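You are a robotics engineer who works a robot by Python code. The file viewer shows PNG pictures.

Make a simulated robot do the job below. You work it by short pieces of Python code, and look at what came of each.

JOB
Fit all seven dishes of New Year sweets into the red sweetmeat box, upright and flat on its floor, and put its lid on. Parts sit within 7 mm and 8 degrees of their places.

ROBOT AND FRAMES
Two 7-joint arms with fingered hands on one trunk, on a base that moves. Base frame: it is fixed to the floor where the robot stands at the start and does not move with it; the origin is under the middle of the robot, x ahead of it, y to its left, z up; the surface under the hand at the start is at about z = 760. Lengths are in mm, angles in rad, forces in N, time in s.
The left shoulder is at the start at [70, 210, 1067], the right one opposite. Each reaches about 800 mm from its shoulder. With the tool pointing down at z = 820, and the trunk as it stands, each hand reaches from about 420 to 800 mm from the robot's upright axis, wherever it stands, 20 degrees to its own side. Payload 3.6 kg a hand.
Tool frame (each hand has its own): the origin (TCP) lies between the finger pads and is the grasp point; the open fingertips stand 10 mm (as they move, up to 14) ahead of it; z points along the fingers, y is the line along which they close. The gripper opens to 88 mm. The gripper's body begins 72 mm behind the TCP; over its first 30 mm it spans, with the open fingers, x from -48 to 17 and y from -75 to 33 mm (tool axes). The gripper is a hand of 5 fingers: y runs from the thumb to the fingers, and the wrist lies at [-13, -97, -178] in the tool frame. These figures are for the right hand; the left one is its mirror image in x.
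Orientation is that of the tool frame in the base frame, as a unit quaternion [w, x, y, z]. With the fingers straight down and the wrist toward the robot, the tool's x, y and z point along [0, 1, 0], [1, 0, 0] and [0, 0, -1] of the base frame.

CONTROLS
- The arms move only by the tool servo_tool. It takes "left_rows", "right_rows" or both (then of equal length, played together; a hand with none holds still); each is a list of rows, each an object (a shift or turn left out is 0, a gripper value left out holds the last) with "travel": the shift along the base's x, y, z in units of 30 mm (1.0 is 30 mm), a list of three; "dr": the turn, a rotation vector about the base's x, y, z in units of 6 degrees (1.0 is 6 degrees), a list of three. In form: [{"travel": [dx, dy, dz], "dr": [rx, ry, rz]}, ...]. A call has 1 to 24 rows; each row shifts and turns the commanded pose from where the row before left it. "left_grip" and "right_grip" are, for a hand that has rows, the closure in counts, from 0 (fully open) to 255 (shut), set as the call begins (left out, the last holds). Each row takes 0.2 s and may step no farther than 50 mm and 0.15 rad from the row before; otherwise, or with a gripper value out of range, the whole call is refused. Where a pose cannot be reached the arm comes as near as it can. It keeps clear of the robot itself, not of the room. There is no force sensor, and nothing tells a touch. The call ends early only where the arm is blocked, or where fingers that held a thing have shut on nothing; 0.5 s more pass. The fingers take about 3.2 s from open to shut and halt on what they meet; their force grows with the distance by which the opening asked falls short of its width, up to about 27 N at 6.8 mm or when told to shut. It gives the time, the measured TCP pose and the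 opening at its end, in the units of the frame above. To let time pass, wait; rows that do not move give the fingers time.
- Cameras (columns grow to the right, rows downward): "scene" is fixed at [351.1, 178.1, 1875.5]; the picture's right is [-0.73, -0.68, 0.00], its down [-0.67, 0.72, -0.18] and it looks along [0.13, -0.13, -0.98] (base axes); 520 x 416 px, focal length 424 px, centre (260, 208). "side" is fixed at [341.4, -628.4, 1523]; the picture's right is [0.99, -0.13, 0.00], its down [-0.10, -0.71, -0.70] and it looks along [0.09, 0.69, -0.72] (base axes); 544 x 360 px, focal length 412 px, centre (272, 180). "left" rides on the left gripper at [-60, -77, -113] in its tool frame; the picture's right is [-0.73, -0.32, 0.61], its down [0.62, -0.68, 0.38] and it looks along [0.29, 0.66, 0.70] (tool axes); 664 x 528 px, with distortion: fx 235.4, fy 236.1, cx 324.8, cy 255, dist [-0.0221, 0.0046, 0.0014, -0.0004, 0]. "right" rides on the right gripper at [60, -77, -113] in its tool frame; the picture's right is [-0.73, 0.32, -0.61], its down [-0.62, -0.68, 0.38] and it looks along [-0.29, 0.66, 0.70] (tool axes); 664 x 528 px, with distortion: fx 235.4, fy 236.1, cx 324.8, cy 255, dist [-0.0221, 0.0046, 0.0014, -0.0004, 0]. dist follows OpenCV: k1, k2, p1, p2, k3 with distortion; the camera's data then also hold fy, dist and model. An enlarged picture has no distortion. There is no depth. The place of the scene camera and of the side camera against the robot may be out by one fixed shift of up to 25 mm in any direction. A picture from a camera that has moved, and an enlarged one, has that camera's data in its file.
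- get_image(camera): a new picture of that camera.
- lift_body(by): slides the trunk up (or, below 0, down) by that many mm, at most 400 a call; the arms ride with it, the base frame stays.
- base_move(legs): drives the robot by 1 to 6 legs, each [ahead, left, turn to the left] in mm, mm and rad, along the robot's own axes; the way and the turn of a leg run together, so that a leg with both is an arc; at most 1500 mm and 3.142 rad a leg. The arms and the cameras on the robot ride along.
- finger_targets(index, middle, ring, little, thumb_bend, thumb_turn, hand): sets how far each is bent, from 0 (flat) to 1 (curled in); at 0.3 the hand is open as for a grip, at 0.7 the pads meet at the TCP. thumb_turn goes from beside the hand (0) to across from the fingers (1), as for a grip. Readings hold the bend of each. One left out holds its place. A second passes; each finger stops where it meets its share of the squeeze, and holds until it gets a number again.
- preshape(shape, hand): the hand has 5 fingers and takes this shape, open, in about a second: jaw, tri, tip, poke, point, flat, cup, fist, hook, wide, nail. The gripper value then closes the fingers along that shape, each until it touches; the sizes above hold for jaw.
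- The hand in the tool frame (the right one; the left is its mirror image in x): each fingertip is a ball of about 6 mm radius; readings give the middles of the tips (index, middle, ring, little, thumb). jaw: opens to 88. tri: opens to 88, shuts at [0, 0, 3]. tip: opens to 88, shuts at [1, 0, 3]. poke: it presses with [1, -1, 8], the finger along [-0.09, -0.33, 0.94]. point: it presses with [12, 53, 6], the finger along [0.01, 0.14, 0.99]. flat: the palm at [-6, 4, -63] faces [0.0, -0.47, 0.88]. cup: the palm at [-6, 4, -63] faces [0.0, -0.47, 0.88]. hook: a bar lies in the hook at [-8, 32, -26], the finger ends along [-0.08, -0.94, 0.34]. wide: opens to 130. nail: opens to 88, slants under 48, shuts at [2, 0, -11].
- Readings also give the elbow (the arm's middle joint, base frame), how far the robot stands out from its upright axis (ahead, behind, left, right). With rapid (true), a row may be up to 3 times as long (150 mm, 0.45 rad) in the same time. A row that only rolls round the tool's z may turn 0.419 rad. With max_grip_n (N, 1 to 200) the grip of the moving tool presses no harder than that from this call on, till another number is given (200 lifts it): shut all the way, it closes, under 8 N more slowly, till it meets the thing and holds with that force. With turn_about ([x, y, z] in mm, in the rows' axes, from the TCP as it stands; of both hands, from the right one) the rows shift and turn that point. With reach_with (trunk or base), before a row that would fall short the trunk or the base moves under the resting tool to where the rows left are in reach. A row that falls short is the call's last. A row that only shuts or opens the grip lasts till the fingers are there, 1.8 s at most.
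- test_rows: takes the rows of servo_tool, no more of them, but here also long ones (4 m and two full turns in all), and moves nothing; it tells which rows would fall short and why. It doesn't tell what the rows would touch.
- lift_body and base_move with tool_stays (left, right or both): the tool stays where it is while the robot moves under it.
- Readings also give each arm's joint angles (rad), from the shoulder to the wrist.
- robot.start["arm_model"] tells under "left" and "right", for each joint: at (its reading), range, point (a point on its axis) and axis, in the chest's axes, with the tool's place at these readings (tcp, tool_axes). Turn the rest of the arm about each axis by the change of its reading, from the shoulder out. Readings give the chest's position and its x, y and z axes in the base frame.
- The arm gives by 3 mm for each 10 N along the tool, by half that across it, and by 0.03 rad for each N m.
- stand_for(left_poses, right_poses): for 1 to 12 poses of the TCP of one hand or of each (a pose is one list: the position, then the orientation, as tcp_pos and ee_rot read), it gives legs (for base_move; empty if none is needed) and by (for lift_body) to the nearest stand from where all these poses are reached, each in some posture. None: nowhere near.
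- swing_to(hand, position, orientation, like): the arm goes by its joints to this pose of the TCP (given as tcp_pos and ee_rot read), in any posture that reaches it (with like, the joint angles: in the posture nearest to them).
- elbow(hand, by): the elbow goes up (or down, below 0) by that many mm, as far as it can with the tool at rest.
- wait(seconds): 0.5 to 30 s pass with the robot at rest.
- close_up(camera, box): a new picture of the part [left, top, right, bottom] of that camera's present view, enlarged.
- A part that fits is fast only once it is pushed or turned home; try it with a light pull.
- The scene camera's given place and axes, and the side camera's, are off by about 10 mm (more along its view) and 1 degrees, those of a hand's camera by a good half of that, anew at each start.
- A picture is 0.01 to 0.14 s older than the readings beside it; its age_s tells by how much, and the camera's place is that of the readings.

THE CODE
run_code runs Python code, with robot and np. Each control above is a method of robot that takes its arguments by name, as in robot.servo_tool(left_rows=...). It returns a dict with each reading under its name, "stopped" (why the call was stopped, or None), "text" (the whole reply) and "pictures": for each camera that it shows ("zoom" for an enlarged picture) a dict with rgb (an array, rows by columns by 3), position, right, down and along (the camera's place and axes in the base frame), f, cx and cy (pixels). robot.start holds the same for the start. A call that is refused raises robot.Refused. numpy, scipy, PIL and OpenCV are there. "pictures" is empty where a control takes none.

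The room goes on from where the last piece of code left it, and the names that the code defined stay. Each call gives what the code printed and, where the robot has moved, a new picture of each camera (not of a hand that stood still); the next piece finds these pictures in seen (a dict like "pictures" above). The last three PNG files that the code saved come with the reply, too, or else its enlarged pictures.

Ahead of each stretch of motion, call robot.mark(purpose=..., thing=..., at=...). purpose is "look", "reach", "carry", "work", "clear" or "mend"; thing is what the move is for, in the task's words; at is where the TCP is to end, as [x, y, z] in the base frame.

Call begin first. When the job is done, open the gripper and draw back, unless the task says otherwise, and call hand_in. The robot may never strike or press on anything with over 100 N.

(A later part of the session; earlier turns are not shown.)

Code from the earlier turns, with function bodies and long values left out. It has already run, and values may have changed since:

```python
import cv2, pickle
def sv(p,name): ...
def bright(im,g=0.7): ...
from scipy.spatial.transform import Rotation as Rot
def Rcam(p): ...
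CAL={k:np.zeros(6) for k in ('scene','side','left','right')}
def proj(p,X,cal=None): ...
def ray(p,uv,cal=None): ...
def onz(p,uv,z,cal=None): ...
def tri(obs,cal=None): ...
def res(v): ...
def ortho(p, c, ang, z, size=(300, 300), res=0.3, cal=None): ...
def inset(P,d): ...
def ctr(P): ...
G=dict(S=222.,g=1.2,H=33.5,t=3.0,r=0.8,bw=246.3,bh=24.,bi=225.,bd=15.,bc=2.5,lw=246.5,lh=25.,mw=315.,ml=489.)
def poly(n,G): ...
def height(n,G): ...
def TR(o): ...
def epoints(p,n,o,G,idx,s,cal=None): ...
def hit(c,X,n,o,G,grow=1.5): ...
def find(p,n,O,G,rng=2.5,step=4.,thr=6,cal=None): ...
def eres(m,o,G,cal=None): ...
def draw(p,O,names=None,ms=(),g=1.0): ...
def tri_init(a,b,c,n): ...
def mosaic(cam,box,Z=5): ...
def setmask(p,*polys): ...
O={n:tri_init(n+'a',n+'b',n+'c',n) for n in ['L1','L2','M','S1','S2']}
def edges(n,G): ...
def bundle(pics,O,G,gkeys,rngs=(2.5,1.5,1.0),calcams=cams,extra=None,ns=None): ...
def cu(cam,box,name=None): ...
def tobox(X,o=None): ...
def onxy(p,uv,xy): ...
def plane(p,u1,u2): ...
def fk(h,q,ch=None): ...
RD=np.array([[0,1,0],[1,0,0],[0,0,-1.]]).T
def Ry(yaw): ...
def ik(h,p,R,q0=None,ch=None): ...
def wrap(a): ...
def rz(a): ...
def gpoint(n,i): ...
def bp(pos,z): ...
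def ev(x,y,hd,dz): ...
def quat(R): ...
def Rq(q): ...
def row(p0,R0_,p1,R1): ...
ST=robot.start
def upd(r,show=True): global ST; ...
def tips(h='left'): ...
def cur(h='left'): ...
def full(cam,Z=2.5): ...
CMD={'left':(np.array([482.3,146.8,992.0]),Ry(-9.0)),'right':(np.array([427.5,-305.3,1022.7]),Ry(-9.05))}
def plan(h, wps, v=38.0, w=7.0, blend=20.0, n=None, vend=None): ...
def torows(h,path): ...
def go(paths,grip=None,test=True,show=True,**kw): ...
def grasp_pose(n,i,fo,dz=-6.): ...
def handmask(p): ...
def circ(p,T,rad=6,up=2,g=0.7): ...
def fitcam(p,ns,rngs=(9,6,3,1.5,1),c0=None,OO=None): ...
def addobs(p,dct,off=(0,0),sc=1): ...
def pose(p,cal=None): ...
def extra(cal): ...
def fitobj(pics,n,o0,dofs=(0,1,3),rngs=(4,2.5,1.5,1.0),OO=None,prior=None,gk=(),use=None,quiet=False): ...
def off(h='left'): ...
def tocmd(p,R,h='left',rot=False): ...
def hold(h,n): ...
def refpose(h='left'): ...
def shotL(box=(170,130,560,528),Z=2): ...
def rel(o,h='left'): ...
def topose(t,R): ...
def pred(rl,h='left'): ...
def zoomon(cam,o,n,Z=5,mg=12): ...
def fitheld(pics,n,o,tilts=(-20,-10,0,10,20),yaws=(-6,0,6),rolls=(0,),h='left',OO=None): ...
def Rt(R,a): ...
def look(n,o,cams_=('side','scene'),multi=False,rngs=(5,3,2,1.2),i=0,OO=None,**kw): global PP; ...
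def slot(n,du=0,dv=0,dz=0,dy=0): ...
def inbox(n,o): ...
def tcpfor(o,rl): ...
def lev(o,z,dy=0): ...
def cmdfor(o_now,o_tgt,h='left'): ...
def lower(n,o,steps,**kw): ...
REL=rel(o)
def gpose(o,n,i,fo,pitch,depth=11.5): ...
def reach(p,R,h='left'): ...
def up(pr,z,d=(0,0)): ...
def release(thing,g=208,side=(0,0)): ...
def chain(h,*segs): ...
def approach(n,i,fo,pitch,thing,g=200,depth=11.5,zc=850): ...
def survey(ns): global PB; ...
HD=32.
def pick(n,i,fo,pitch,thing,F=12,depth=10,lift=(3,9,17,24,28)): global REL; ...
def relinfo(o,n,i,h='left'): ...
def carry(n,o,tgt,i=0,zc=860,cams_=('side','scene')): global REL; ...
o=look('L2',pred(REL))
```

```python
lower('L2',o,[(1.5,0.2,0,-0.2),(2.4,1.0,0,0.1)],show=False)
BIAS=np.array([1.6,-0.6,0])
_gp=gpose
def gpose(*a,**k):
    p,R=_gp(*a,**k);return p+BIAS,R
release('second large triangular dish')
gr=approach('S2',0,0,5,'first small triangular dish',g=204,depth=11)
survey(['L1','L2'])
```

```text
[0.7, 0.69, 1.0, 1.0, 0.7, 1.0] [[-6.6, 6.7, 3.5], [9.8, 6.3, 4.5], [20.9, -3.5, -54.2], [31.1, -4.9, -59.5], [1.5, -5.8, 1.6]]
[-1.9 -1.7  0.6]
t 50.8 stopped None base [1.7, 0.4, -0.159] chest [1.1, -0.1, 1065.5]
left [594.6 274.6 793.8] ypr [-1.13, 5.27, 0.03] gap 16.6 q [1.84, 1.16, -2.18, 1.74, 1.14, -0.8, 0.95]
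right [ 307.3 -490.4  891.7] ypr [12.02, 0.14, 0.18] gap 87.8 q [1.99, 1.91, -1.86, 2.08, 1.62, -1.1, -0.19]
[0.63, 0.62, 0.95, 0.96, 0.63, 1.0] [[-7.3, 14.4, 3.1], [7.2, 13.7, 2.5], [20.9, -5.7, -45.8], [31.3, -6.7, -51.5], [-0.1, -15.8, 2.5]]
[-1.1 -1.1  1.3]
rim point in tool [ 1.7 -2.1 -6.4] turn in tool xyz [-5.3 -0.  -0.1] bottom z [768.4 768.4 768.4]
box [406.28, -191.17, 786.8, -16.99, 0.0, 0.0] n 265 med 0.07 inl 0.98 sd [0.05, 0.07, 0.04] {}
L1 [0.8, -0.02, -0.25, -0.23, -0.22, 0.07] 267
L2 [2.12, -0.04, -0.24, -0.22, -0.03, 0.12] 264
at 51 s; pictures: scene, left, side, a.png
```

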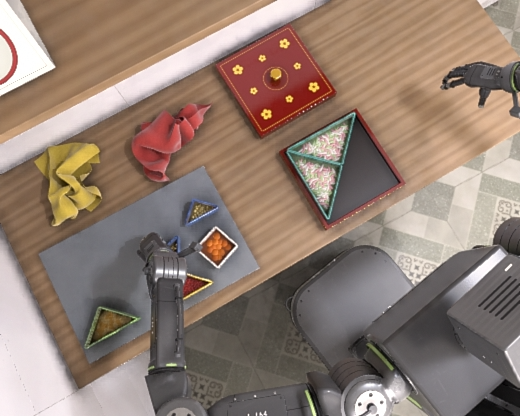

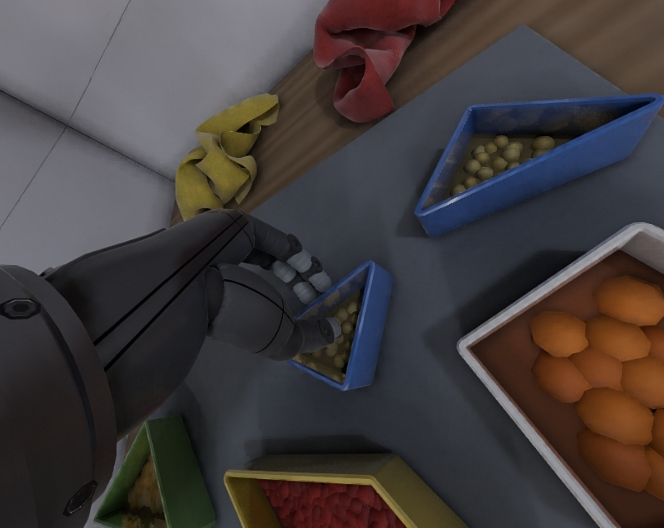

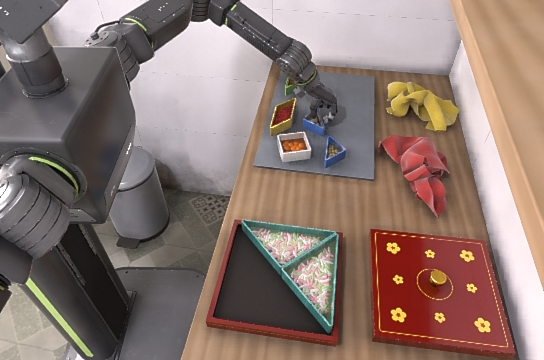

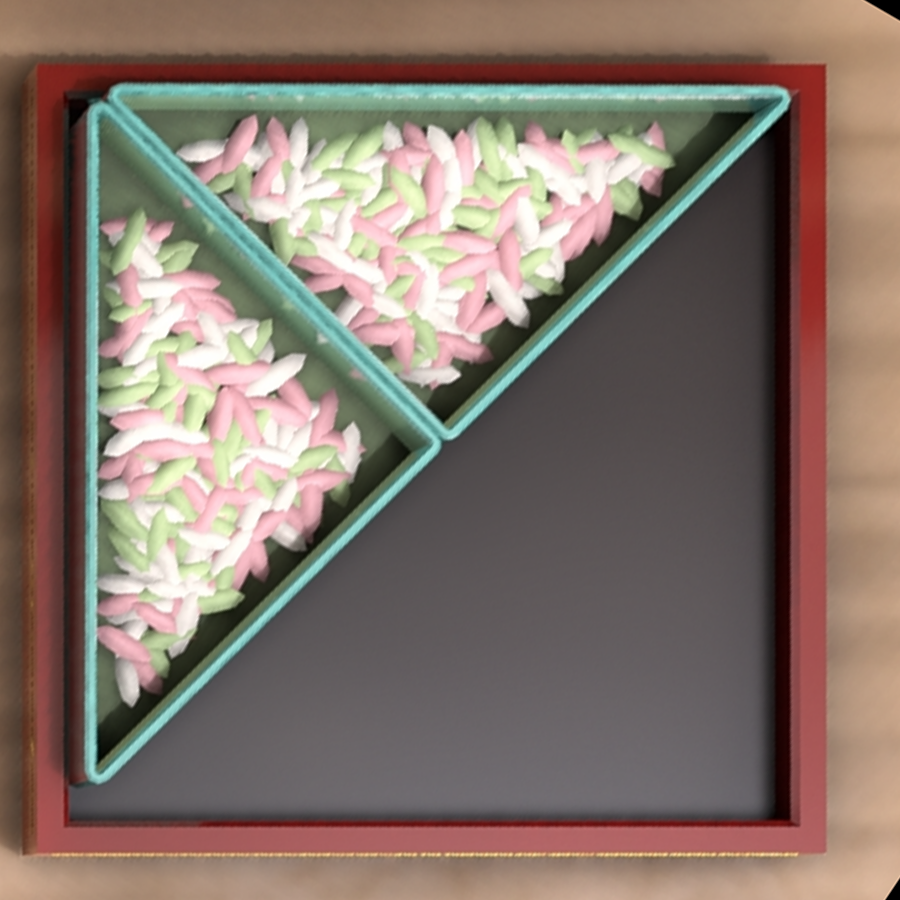

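```python
ZT=804.4
pick('S2',0,0,5,'first small triangular dish',9,depth=11.5)
o=look('S2',pred(REL),multi=True,tilts=(-10,-5,0,5),yaws=(-6,0,6))
pL=shotL();o2=fitheld([pL]+PP,'S2',o,tilts=(-5,0,5),yaws=(-4,0,4));relinfo(o2,'S2',0)
sv(draw(PP[0],dict(S2=o2)),'a.png');sv(draw(pL,dict(S2=o2),g=0.7),'b.png')
```

```text
[0.69, 0.7, 1.0, 1.0, 0.7, 1.0] [[-6.4, 6.1, 4.5], [8.4, 5.8, 3.8], [21.2, -5.6, -51.5], [30.3, -6.1, -56.8], [0.0, -6.7, 2.7]]
[-0.7 -0.9  1.8]
t 54.6 stopped None base [1.7, 0.4, -0.159] chest [1.2, -0.1, 1065.5]
left [595.  276.7 820.2] ypr [-1.13, 5.19, 0.11] gap 0.0 q [1.89, 1.18, -2.15, 1.76, 1.19, -0.87, 0.9]
right [ 307.4 -490.3  891.8] ypr [12.02, 0.14, 0.18] gap 87.8 q [1.99, 1.91, -1.86, 2.08, 1.62, -1.1, -0.19]
[0.69, 0.7, 1.0, 1.0, 0.7, 1.0] [[-6.4, 6.1, 4.5], [8.4, 5.8, 3.8], [21.5, -4.1, -54.6], [31.2, -5.2, -59.2], [0.0, -6.7, 2.7]]
[-0.7  1.   0.2]
S2 [577.58, 286.32, 819.72, 175.18, -0.37, -9.23] n 105 med 0.19 inl 0.68 sd [0.16, 0.34, 0.29, 0.3, 0.42, 0.55] {}
rim point in tool [ 8.3 -2.1 -1.9] turn in tool xyz [-14.4   0.2   3.7] bottom z [790.3 791.  782.9]
S2 [578.41, 282.76, 821.6, 178.67, 2.79, -6.88] n 125 med 0.19 inl 0.61 sd [0.15, 0.29, 0.29, 0.31, 0.47, 0.56] {}
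rim point in tool [ 5.6 -1.2 -3.2] turn in tool xyz [-12.    2.8   0.1] bottom z [789.2 794.2 786. ]
at 55 s; pictures: scene, left, side, a.png, b.png
```

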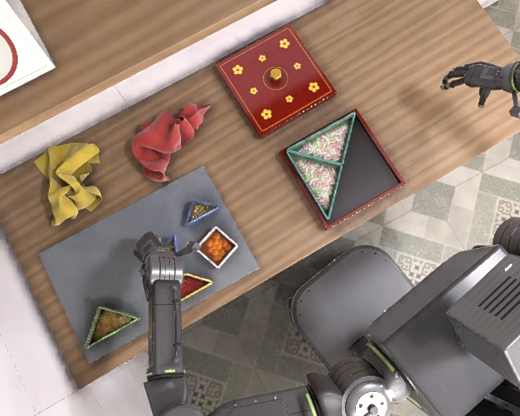

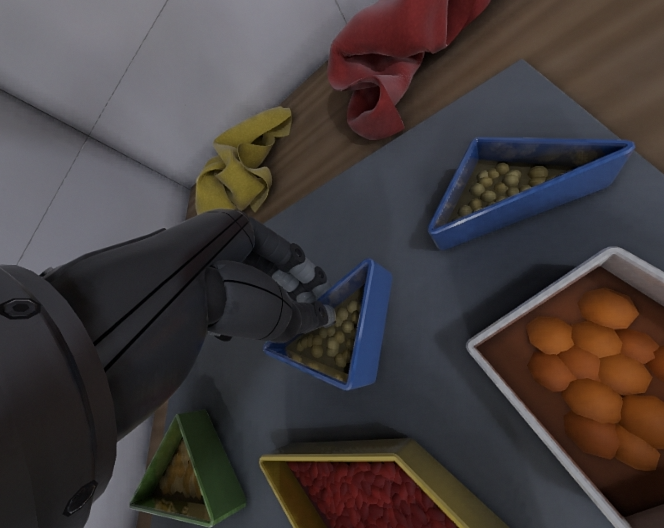

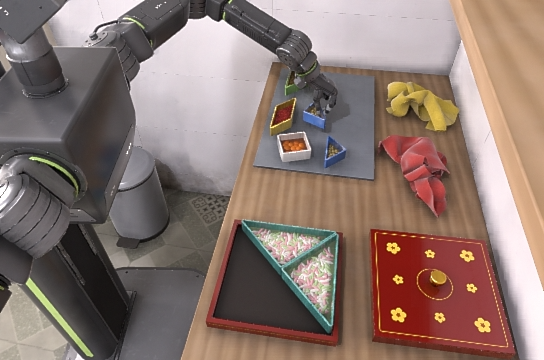

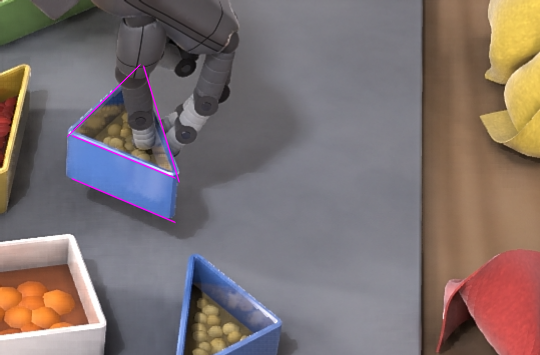

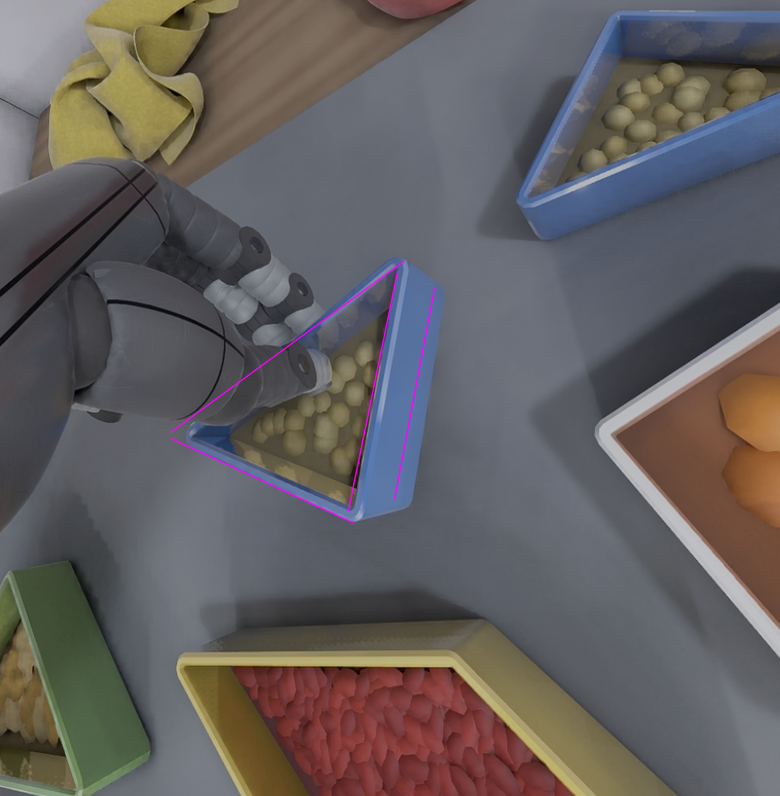

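```python
def caps():
    out=[]
    for h,sx in(('left',1),('right',-1)):
        p,R=cur(h);f=lambda x:p+R@np.array([sx*x[0],x[1],x[2]],float)
        for A,B,r in [((0,-7,2),(0,-17,-18),9),((0,-17,-18),(0,-27,-75),15),((-7,6,3),(-12,36,-52),10),((7,6,3),(7,30,-18),9),((7,30,-18),(7,38,-55),10),((25,15,-25),(28,30,-60),16),((12,15,-70),(12,-55,-125),38),((12,-60,-130),(13,-97,-178),47),((-62,-84,-123),(-30,-80,-140),21)]:
            out.append((f(A),f(B),r))
        out.append((f((13,-97,-178)),np.array(ST[h+'_elbow']),48))
    return out
def occl(c,X,cp):
    D=c-X;D/=np.linalg.norm(D,axis=1,keepdims=True);bad=np.zeros(len(X),bool)
    for A,B,r in cp:
        k=int(np.linalg.norm(B-A)/(r*0.6))+2;S=A+(B-A)*np.linspace(0,1,k)[:,None]
        V=S[None]-X[:,None];t=np.maximum((V*D[:,None]).sum(2),0)
        bad|=(np.linalg.norm(V-t[...,None]*D[:,None],axis=2)<r).any(1)
    return bad
_find=find
def find(p,n,O,G,rng=2.5,step=4.,thr=6,cal=None):
    m=_find(p,n,O,G,rng,3. if n[0] in 'SQP' else step,thr,cal)
    if m is None or p['cam'] in('left',): return m
    if 'caps' not in p: p['caps']=caps()[:10] if p['cam']=='right' else caps()
    X,_,_=epoints(p,n,O[n],G,m['idx'],m['s'],cal);k=~occl(pose(p,cal)[0],X,p['caps'])
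    if not k.any(): return None
    for q in('idx','s','uv','nm','sc'): m[q]=m[q][k]
    return m
def fitheld(pics,n,o,tilts=(-10,-5,0,5,10),yaws=(-6,0,6),rolls=(0,),h='left',OO=None):
    p,R=cur(h);piv=p+R@[0,0,3];t,Ro=TR(o);best=None
    for a1 in tilts:
      for y in yaws:
        for ro in rolls:
          for rg in ((7,4,2.5,1.2),(3.5,2.5,1.5,1.2)):
            D=R@Rot.from_rotvec(np.radians([a1,ro,y])).as_matrix()@R.T
            try: oo=fitobj(pics,n,topose(piv+D@(t-piv),D@Ro),range(6),rg,quiet=True,OO=OO)
            except Exception as ex: continue
            if best is None or fitobj.score>best[0]: best=(fitobj.score,oo)
    return fitobj(pics,n,best[1],range(6),(2,1.2,1),OO=OO)
def shotLc(ns,Z=2):
    p=handmask(mosaic('left',[0,0,664,528],Z));c=fitcam(p,ns,rngs=(4,2.5,1.5,1));CAL['now']=c-CAL['left'];p['id']='now';return p
CAL.pop('now',None)
pL=shotLc(['S1','Q','P','M'])
o=fitheld([pL]+PP,'S2',pred(REL));relinfo(o,'S2',0)
sv(draw(PP[0],dict(S2=o),ms=fitobj.ms),'a.png');sv(draw(pL,dict(S2=o),ms=fitobj.ms,g=0.7)[400:850,450:900],'b.png')
```

```text
left 314 med 0.047 inl 0.94 [5.21, -4.38, -2.48, -0.27, 0.34, -0.55]
S2 [576.36, 277.33, 827.08, 180.79, -0.28, -0.6] n 136 med 0.1 inl 0.88 sd [0.15, 0.25, 0.27, 0.34, 0.48, 0.49] {}
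rim point in tool [ 0.8 -3.3 -6.8] turn in tool xyz [-5.8 -0.5 -1.9] bottom z [795.5 795.  794.7]
at 55 s; pictures: a.png, b.png
```

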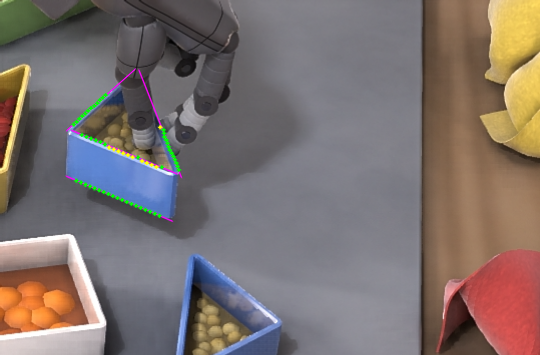

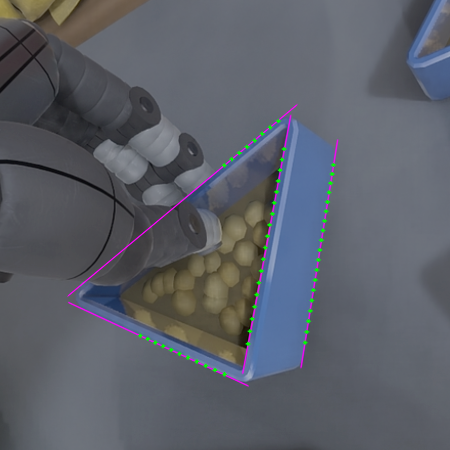

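```python
def look2(n,o,refs,i=0,tilts=(-3,0,3),yaws=(-3,0,3),rolls=(0,)):
    global PP,REL
    O[n]=o
    pL=shotLc(refs)
    PP=[zoomon('side',o,n,6),zoomon('scene',o,n,5),pL]
    o=fitheld(PP,n,o,tilts=tilts,yaws=yaws,rolls=rolls);relinfo(o,n,i);print('in box',inbox(n,o).tolist());REL=rel(o);O[n]=o
    sv(draw(PP[0],{n:o},ms=fitobj.ms),'b.png');sv(draw(pL,{k:O[k] for k in refs+[n]},ms=fitobj.ms,g=0.7)[250:1056,350:1328],'c.png')
    return o
def carry(n,o,tgt,zc=858):
    global REL
    REL=rel(o);s=slot(n,*tgt);d=s[:2]-o[:2];d/=np.linalg.norm(d)
    m=s.copy();m[:2]-=45*d;m[2]=zc
    go({'left':plan('left',[tcpfor(lev(o,zc-3),REL),tcpfor(m,REL),tcpfor(s,REL)],v=35,w=7)});tips();print(off()[0])
carry('S2',o,(-2,-1.5,42))
o=look2('S2',pred(REL),['L1','L2','box'])
```

```text
t 59.3 stopped None base [1.7, 0.4, -0.159] chest [1.6, -3.1, 1066.1]
left [ 386.6 -244.9  839.3] ypr [-108.89, 5.97, 0.28] gap 0.0 q [1.63, -0.02, -1.76, 1.43, 1.85, -0.87, -0.4]
right [ 307.3 -491.4  890.9] ypr [12.02, 0.13, 0.34] gap 87.8 q [1.99, 1.91, -1.87, 2.09, 1.62, -1.09, -0.19]
[0.69, 0.69, 1.0, 1.0, 0.7, 1.0] [[-6.4, 6.1, 4.5], [7.4, 6.1, 3.5], [21.7, -4.5, -55.6], [31.2, -5.2, -59.2], [0.0, -6.7, 2.7]]
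[-0.4 -0.3 -0. ]
left 153 med 0.056 inl 0.97 [3.17, -5.66, -1.61, -0.19, 0.38, -0.43]
S2 [392.9, -231.1, 846.66, 72.08, 0.72, 1.45] n 69 med 0.05 inl 0.99 sd [0.27, 0.15, 0.34, 0.24, 0.46, 0.53] {}
rim point in tool [ 1.8  0.1 -7.3] turn in tool xyz [-5.8 -1.9 -0.9] bottom z [816.  813.2 814.8]
in box [-1.13, -5.46, 42.26, -0.93, 0.26, 1.6]
at 59 s; pictures: scene, left, side, b.png, c.png
```

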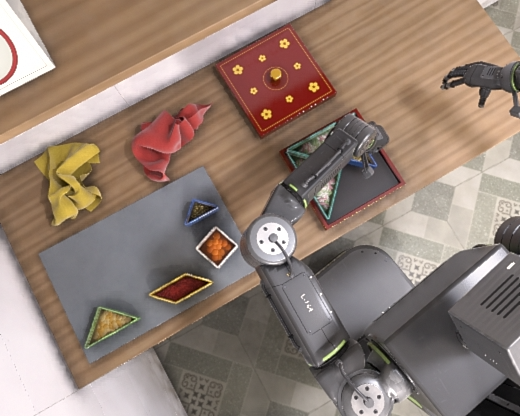

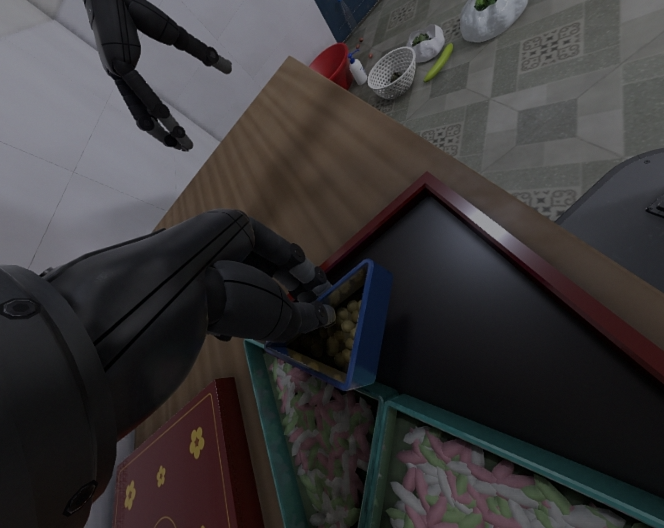

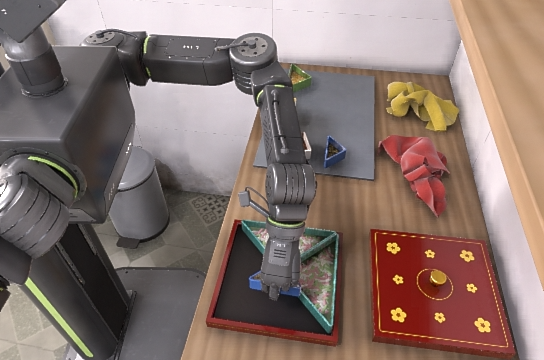

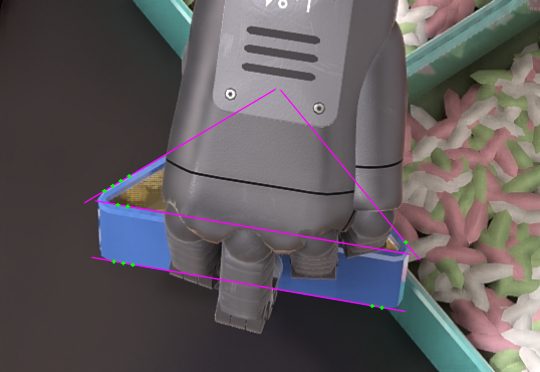

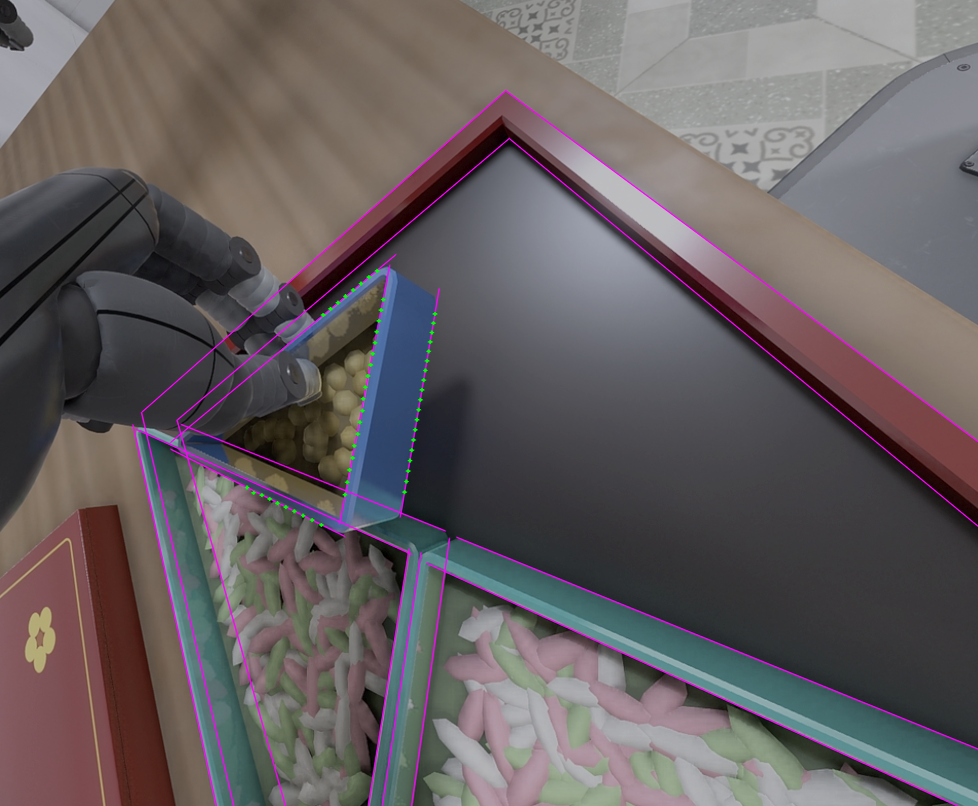

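```python
lower('S2',o,[(-1.3,-3,40),(-1.5,-1,33),(-1.5,-0.5,22),(-1,0,11),(0,0.7,4),(0.8,1.2,1),(0.9,1.3,-0.3)])
o=look2('S2',pred(REL),['L1','L2','box'],tilts=(0,),yaws=(0,))
```

```text
t 60.8 stopped None base [1.7, 0.4, -0.159] chest [1.6, -3.1, 1066.6]
left [ 390.4 -239.8  798.3] ypr [-107.64, 5.63, 1.91] gap 0.0 q [1.58, -0.01, -1.84, 1.44, 1.78, -0.77, -0.38]
right [ 307.2 -491.4  890.9] ypr [12.02, 0.13, 0.34] gap 87.8 q [1.99, 1.91, -1.87, 2.09, 1.62, -1.09, -0.19]
[0.69, 0.69, 1.0, 1.0, 0.7, 1.0] [[-6.4, 6.1, 4.5], [7.4, 6.1, 3.5], [21.7, -4.5, -55.6], [31.2, -5.2, -59.2], [0.0, -6.7, 2.7]]
[-0.9 -0.9  1.5]
left 134 med 0.044 inl 0.99 [3.78, -6.57, -1.53, -0.01, 0.32, -0.47]
S2 [396.12, -225.91, 805.08, 73.02, -0.25, -0.05] n 70 med 0.04 inl 0.99 sd [0.27, 0.15, 0.33, 0.24, 0.46, 0.52] {}
rim point in tool [ 1.7  0.3 -6.8] turn in tool xyz [-5.8 -1.8 -0.8] bottom z [773.  773.2 772.9]
in box [0.43, 0.45, 0.68, 0.0, -0.23, -0.12]
at 61 s; pictures: scene, left, side, b.png, c.png
```

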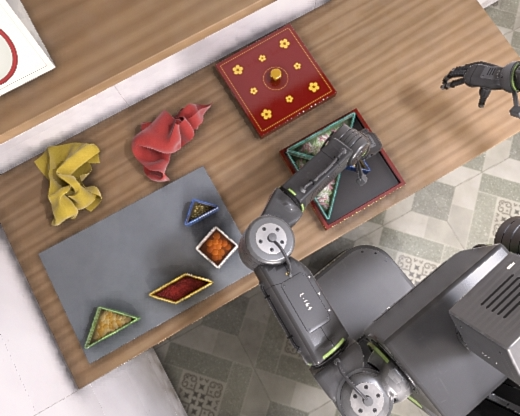

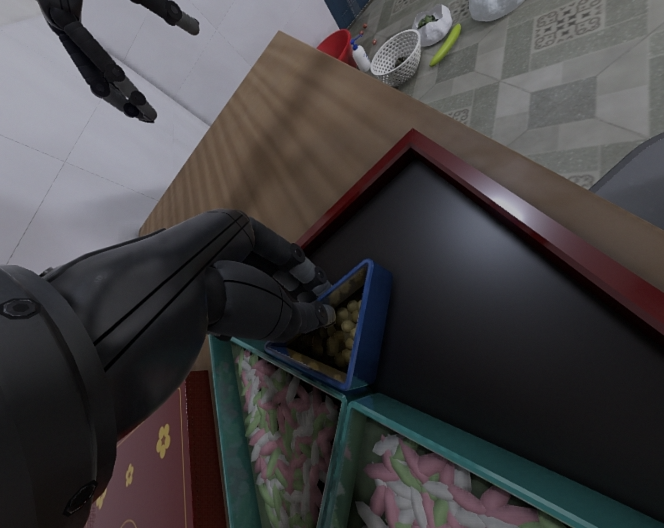

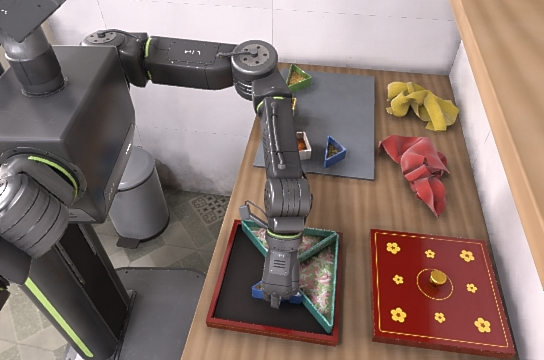

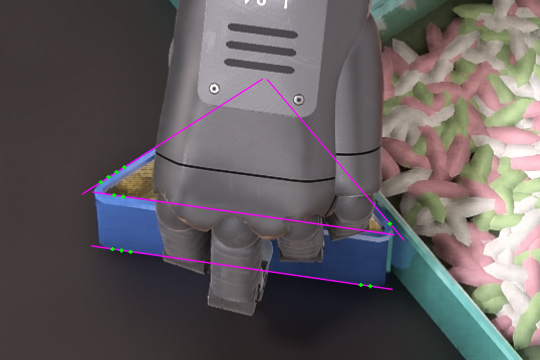

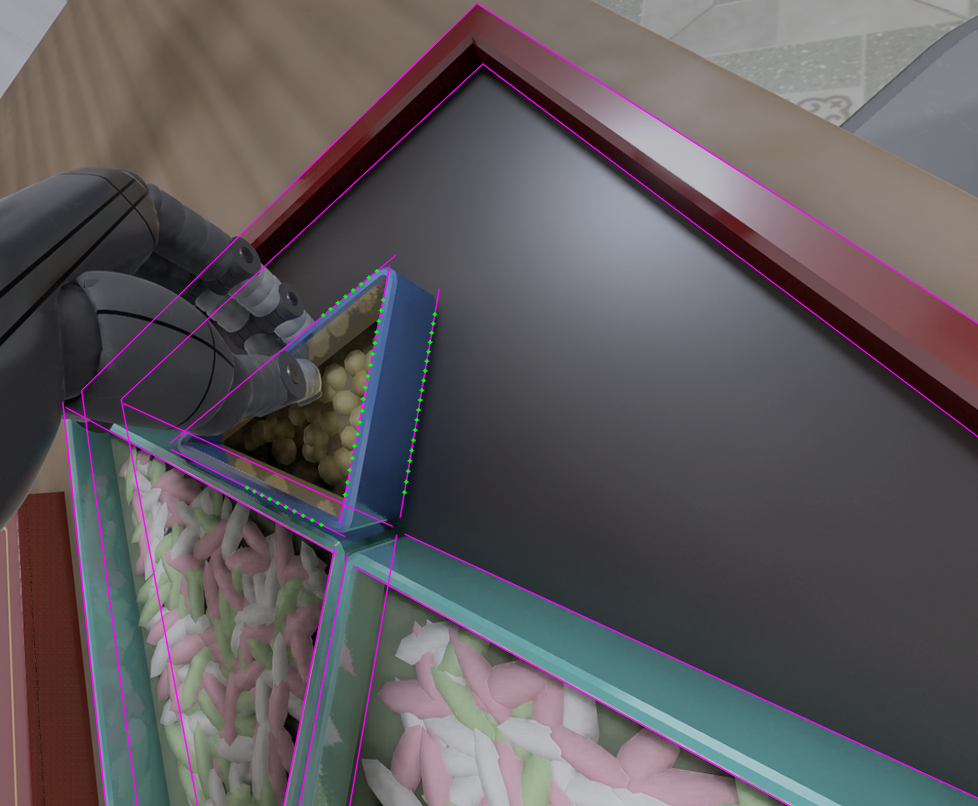

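```python
lower('S2',o,[(0.6,1.4,-0.1)],show=False)
release('first small triangular dish')
gr=approach('P',2,0,11,'parallelogram dish',g=204,depth=10)
O['S2']=slot('S2',0.6,1.4)
survey(['L1','L2','S2'])
```

```text
[0.68, 0.69, 1.0, 1.0, 0.7, 1.0] [[-7.5, 6.2, 4.2], [7.4, 6.1, 3.5], [21.7, -4.5, -55.6], [31.2, -5.2, -59.2], [0.0, -6.7, 2.7]]
[-1.2 -1.6  2.3]
t 69.0 stopped None base [1.7, 0.4, -0.159] chest [0.9, -0.5, 1068.1]
left [517.6 307.5 794.3] ypr [-17.56, 11.02, 0.1] gap 18.2 q [1.85, 1.42, -2.14, 1.9, 1.33, -0.86, 0.42]
right [ 306.9 -490.2  892.8] ypr [12.02, 0.14, 0.18] gap 87.8 q [1.99, 1.91, -1.87, 2.08, 1.62, -1.09, -0.2]
[0.61, 0.62, 0.95, 0.96, 0.61, 1.0] [[-6.8, 14.9, 4.0], [6.3, 15.0, 3.0], [21.5, -6.0, -46.8], [31.2, -7.2, -52.4], [0.3, -14.9, 1.2]]
[-2.5  0.6  0.9]
rim point in tool [ 0.3 -1.6 -5.9] turn in tool xyz [-11.   -0.1   0.2] bottom z [768.4 768.4 768.4 768.4]
box [406.28, -191.17, 786.8, -16.99, 0.0, 0.0] n 262 med 0.08 inl 0.98 sd [0.05, 0.07, 0.04] {}
L1 [0.8, 0.02, -0.07, -0.24, -0.21, 0.04] 237
L2 [2.12, -0.05, -0.03, -0.22, -0.03, 0.11] 262
S2 [0.37, 0.44, -0.1, -0.05, -0.08, 0.12] 181
at 69 s; pictures: scene, left, side, a.png
```

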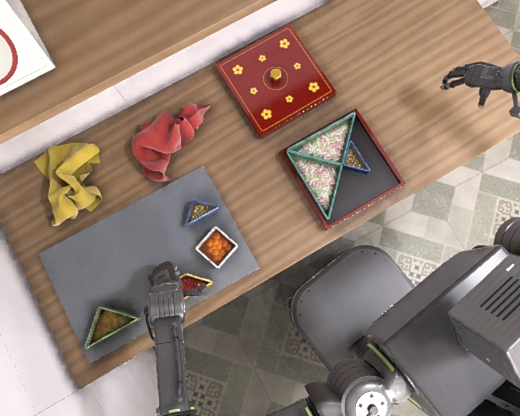

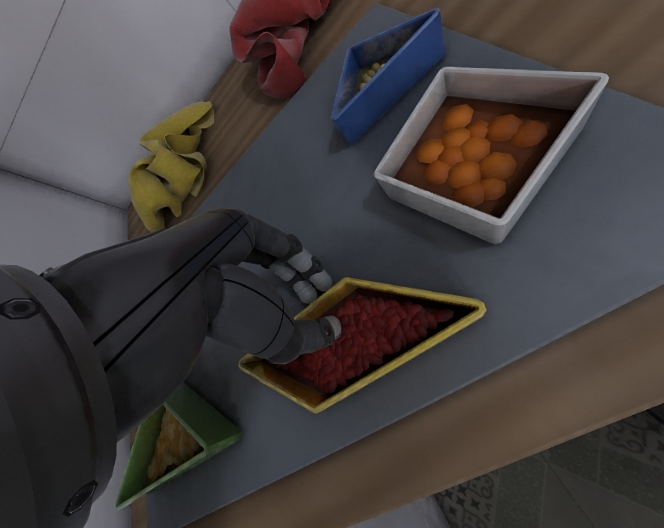

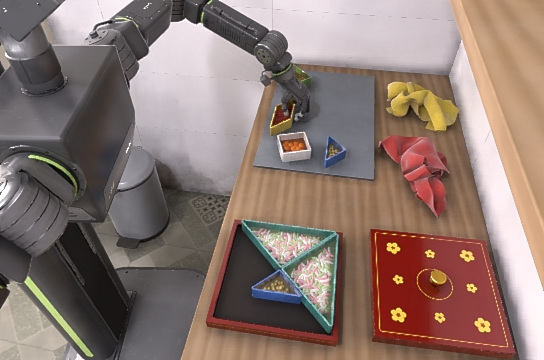

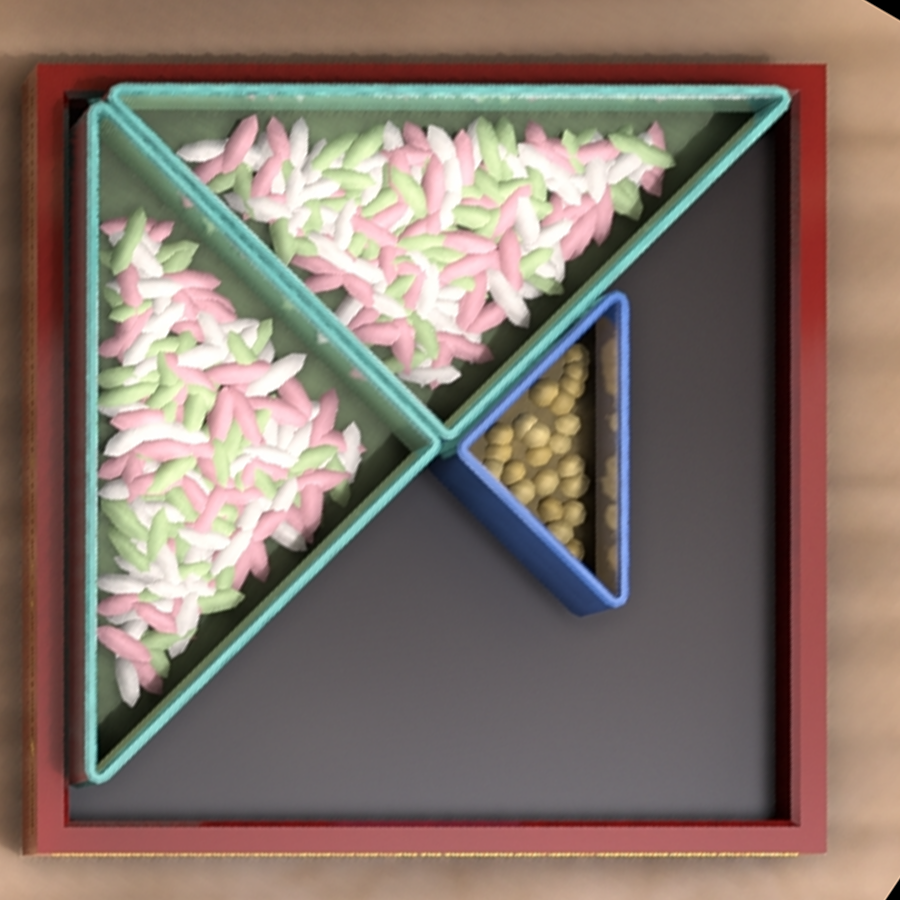

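```python
pick('P',2,0,11,'parallelogram dish',12,depth=10.5)
o=look2('P',pred(REL),['S1','Q','M'],i=2,tilts=(-6,0,6),yaws=(-5,0,5))
```

```text
[0.71, 0.71, 1.0, 1.0, 0.68, 1.0] [[-7.7, 4.2, 3.4], [8.5, 4.5, 3.6], [20.8, -4.1, -55.0], [31.6, -4.5, -59.0], [-0.2, -7.7, 2.1]]
[-1.1  1.6  0.2]
t 73.1 stopped None base [1.7, 0.4, -0.159] chest [1.0, -0.4, 1068.1]
left [518.  307.8 820.6] ypr [-17.56, 11.02, 0.1] gap 1.8 q [1.89, 1.44, -2.09, 1.92, 1.37, -0.94, 0.39]
right [ 307.  -490.1  892.8] ypr [12.02, 0.14, 0.18] gap 87.8 q [1.99, 1.91, -1.87, 2.08, 1.62, -1.09, -0.2]
[0.7, 0.71, 1.0, 1.0, 0.68, 1.0] [[-5.9, 4.0, 2.7], [8.5, 4.5, 3.6], [20.8, -4.1, -55.0], [31.5, -4.1, -59.1], [0.7, -7.7, 3.3]]
[-2.1  0.9 -0.3]
left 346 med 0.055 inl 0.97 [4.31, -4.59, -3.71, -0.32, 0.36, -0.48]
P [490.39, 315.78, 828.48, -15.9, 1.25, -0.77] n 202 med 0.07 inl 0.98 sd [0.11, 0.17, 0.18, 0.1, 0.2, 0.23] {}
rim point in tool [ 0.  -5.1 -7.2] turn in tool xyz [-11.4   1.1  -1.8] bottom z [797.  794.4 796.  798.5]
in box [-95.15, 591.84, 24.08, 91.09, 1.42, -0.38]
at 73 s; pictures: scene, left, side, b.png, c.png
```

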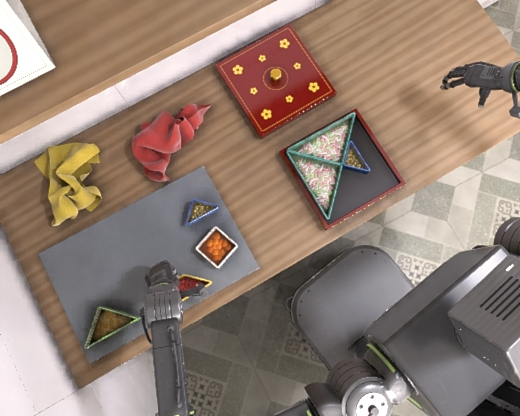

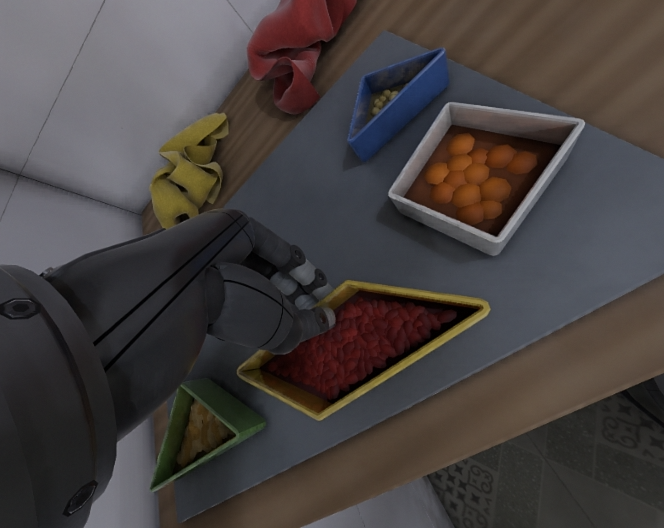

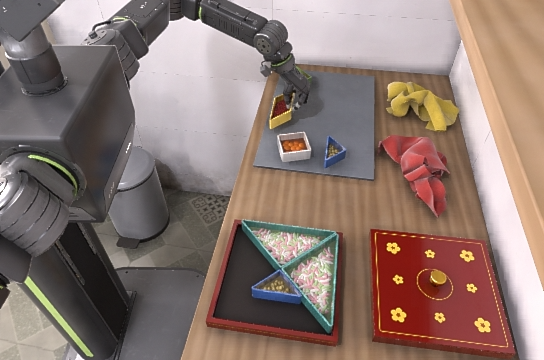

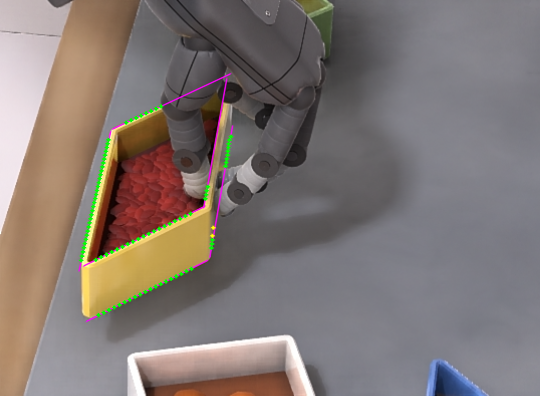

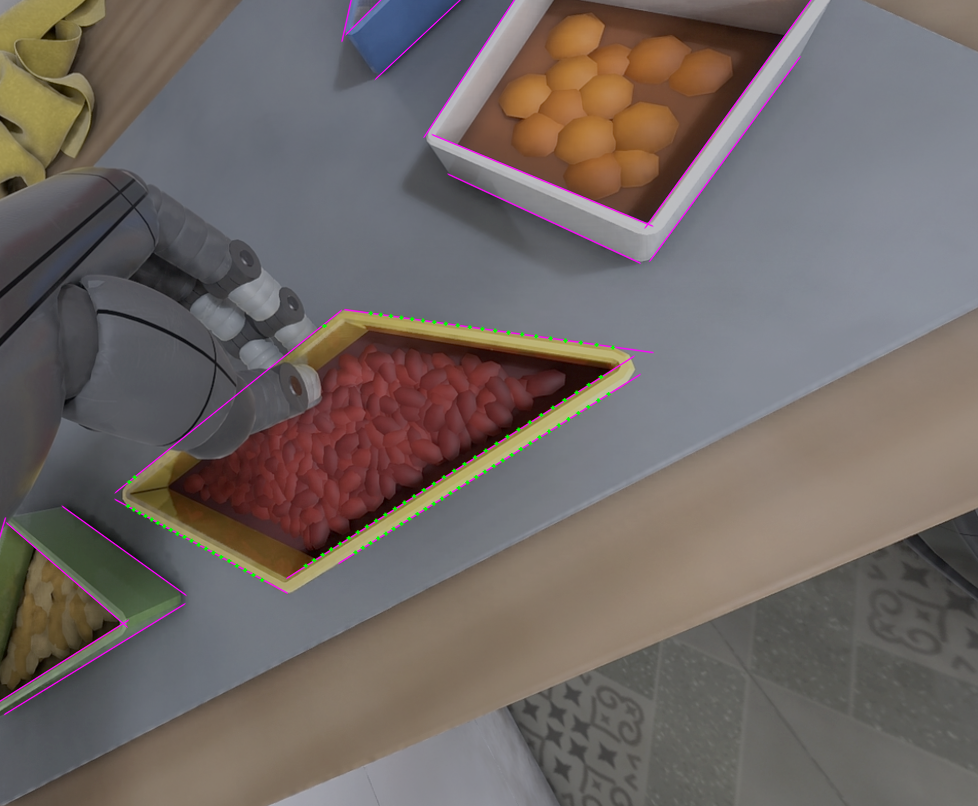

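```python
carry('P',o,(-5,1.5,39))
o=look2('P',pred(REL)+np.r_[rz(-17)@[1,-3.5],0,0,0,0],['L1','L2','S2','box'],i=2)
```

```text
t 78.4 stopped None base [1.7, 0.4, -0.159] chest [1.8, -4.0, 1069.4]
left [ 396.6 -300.7  837.7] ypr [-108.98, 11.3, -1.31] gap 0.9 q [1.5, -0.29, -1.6, 1.0, 1.74, -1.13, -0.5]
right [ 306.6 -492.1  892.2] ypr [12.02, 0.13, 0.34] gap 87.8 q [1.99, 1.91, -1.87, 2.09, 1.62, -1.09, -0.19]
[0.71, 0.7, 1.0, 1.0, 0.67, 1.0] [[-6.1, 2.9, 2.9], [7.5, 5.6, 3.5], [20.8, -4.1, -55.0], [31.5, -4.1, -59.1], [1.3, -7.7, 2.6]]
[1.1 1.8 2.4]
left 140 med 0.112 inl 0.75 [15.86, -5.65, -8.55, 0.9, -2.74, 1.45]
P [405.74, -278.15, 845.09, -117.12, 1.73, -3.92] n 171 med 0.12 inl 0.75 sd [0.18, 0.21, 0.34, 0.14, 0.39, 0.34] {}
rim point in tool [-2.3 -0.7 -5.9] turn in tool xyz [-8.1  5.   7.9] bottom z [815.9 811.  810.5 815.3]
in box [-2.59, -0.9, 40.69, -10.13, 2.8, -3.24]
at 78 s; pictures: scene, left, side, b.png, c.png
```

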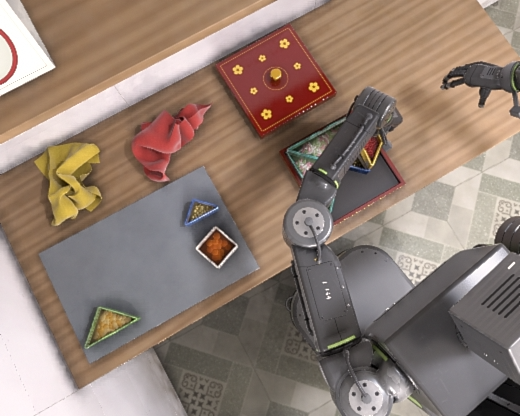

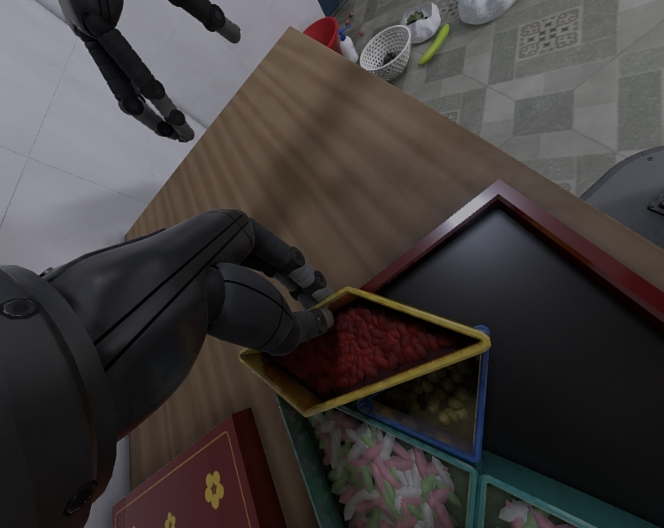

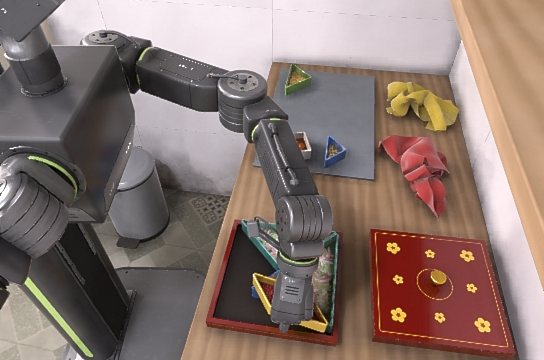

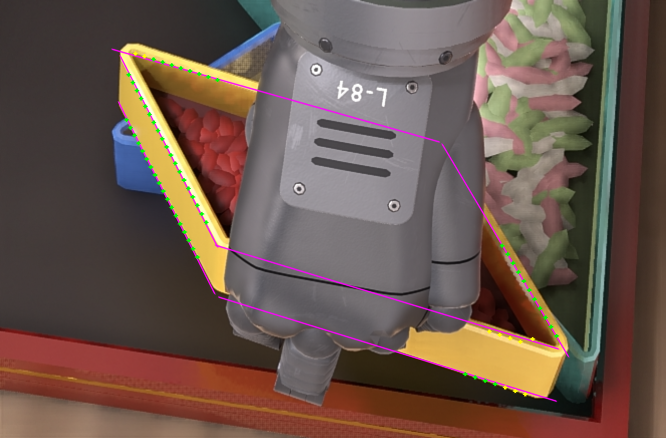

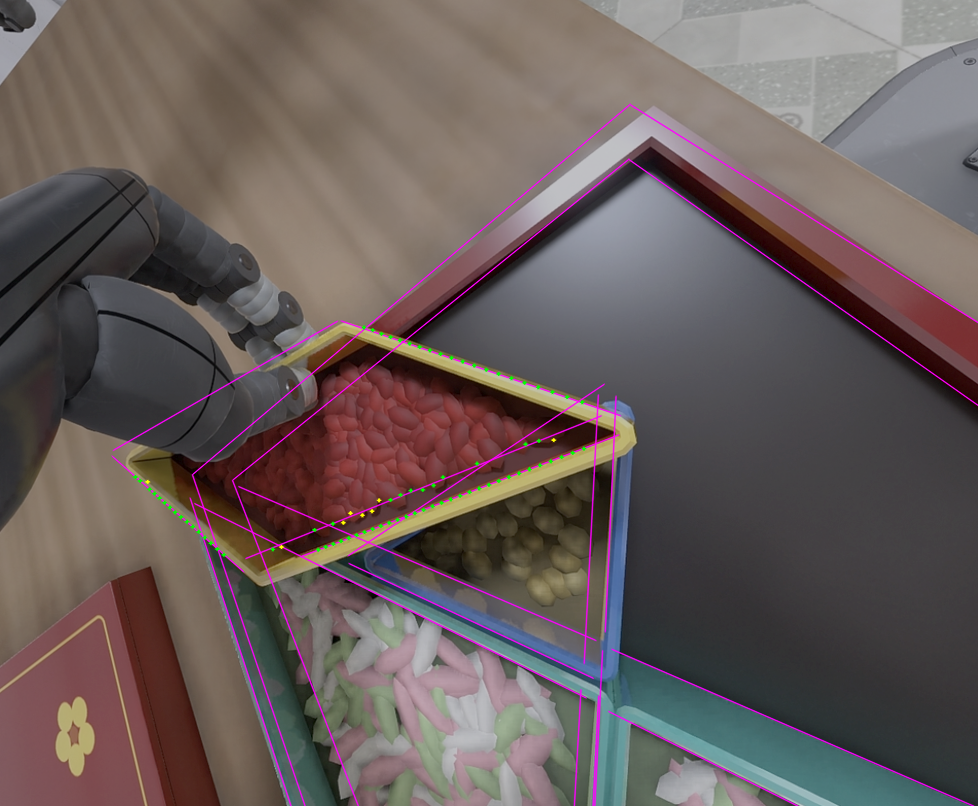

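```python
def fitcam(p,ns,rngs=(4,2.5,1.5,1),c0=None,OO=None,quiet=False):
    OO=OO or O
    cal=dict(CAL);k=p['cam'];c0=np.array(CAL[k] if c0 is None else c0,float);cal[k]=c0.copy();Pw=np.diag([.5]*3+[5.]*3)
    for rng in rngs:
        ms=[m for n in ns for m in [find(p,n,OO,G,rng,thr=2,cal={k:cal[k]})] if m]
        f=lambda v:np.concatenate([eres(m,OO[m['n']],G,{k:v}) for m in ms])
        v0=cal[k];r0=f(v0);J=np.array([(f(v0+1e-3*e)-r0)/1e-3 for e in np.eye(6)]).T;dv=np.zeros(6)
        for sg in np.array([1,.6,.4,.3,.2,.15,.1,.1])*max(rng,2):
            r=r0+J@dv;W=1/np.sqrt(1+(r/sg)**2)
            dv=np.linalg.lstsq(np.vstack([J*W[:,None],Pw*max(1,sg*2)]),np.r_[-r0*W,Pw@(c0-v0)*max(1,sg*2)],rcond=None)[0]
        cal[k]=v0+dv
    if not quiet: print(k,len(r),'med',np.round(np.median(abs(r)),3),'inl',np.round((abs(r)<0.3).mean(),2),np.round(cal[k],2).tolist())
    return cal[k]
def shotLc(ns,Z=2):
    p=handmask(mosaic('left',[0,0,664,528],Z));refL(p,ns);return p
def refL(p,ns):
    c=fitcam(p,ns,c0=[3.5,-6,-1.5,-0.15,0.35,-0.45] if 'box' in ns else [4.6,-4.5,-3,-0.25,0.33,-0.5]);CAL['now']=c-CAL['left'];p['id']='now'
pL=PP[2]
o=fitheld(PP[:2],'P',o,tilts=(-6,-3,0,3),yaws=(-3,0,3),rolls=(-3,0,3));relinfo(o,'P',2);print(inbox('P',o).tolist());O['P']=o
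refL(pL,['L1','L2','S2','box'])
o=fitheld(PP,'P',o,tilts=(-3,0,3),yaws=(0,));relinfo(o,'P',2);print(inbox('P',o).tolist());O['P']=o;REL=rel(o)
sv(draw(PP[0],{'P':o},ms=fitobj.ms),'b.png');sv(draw(pL,{k:O[k] for k in ['L1','L2','S2','box','P']},ms=fitobj.ms,g=0.7)[250:1056,350:1328],'c.png')
```

```text
P [409.5, -273.14, 834.93, -114.99, 6.22, 5.11] n 84 med 0.06 inl 0.93 sd [0.26, 0.4, 0.89, 0.36, 0.86, 0.58] {}
rim point in tool [ 0.6 -4.4  5.2] turn in tool xyz [-7.3 -5.1  6.8] bottom z [801.4 814.3 805.1 792.1]
[-0.46, 4.98, 30.53, -8.0, 4.46, 6.7]
left 137 med 0.054 inl 0.98 [2.5, -6.26, -1.41, -0.19, 0.26, -0.42]
P [408.61, -277.69, 842.19, -115.92, 6.86, 3.03] n 201 med 0.1 inl 0.79 sd [0.15, 0.13, 0.32, 0.13, 0.27, 0.29] {}
rim point in tool [ 0.7 -1.3 -2.2] turn in tool xyz [-6.  -3.4  7.5] bottom z [809.9 820.1 811.  800.8]
[0.02, 0.37, 37.79, -8.93, 5.68, 4.9]
at 78 s; pictures: b.png, c.png
```

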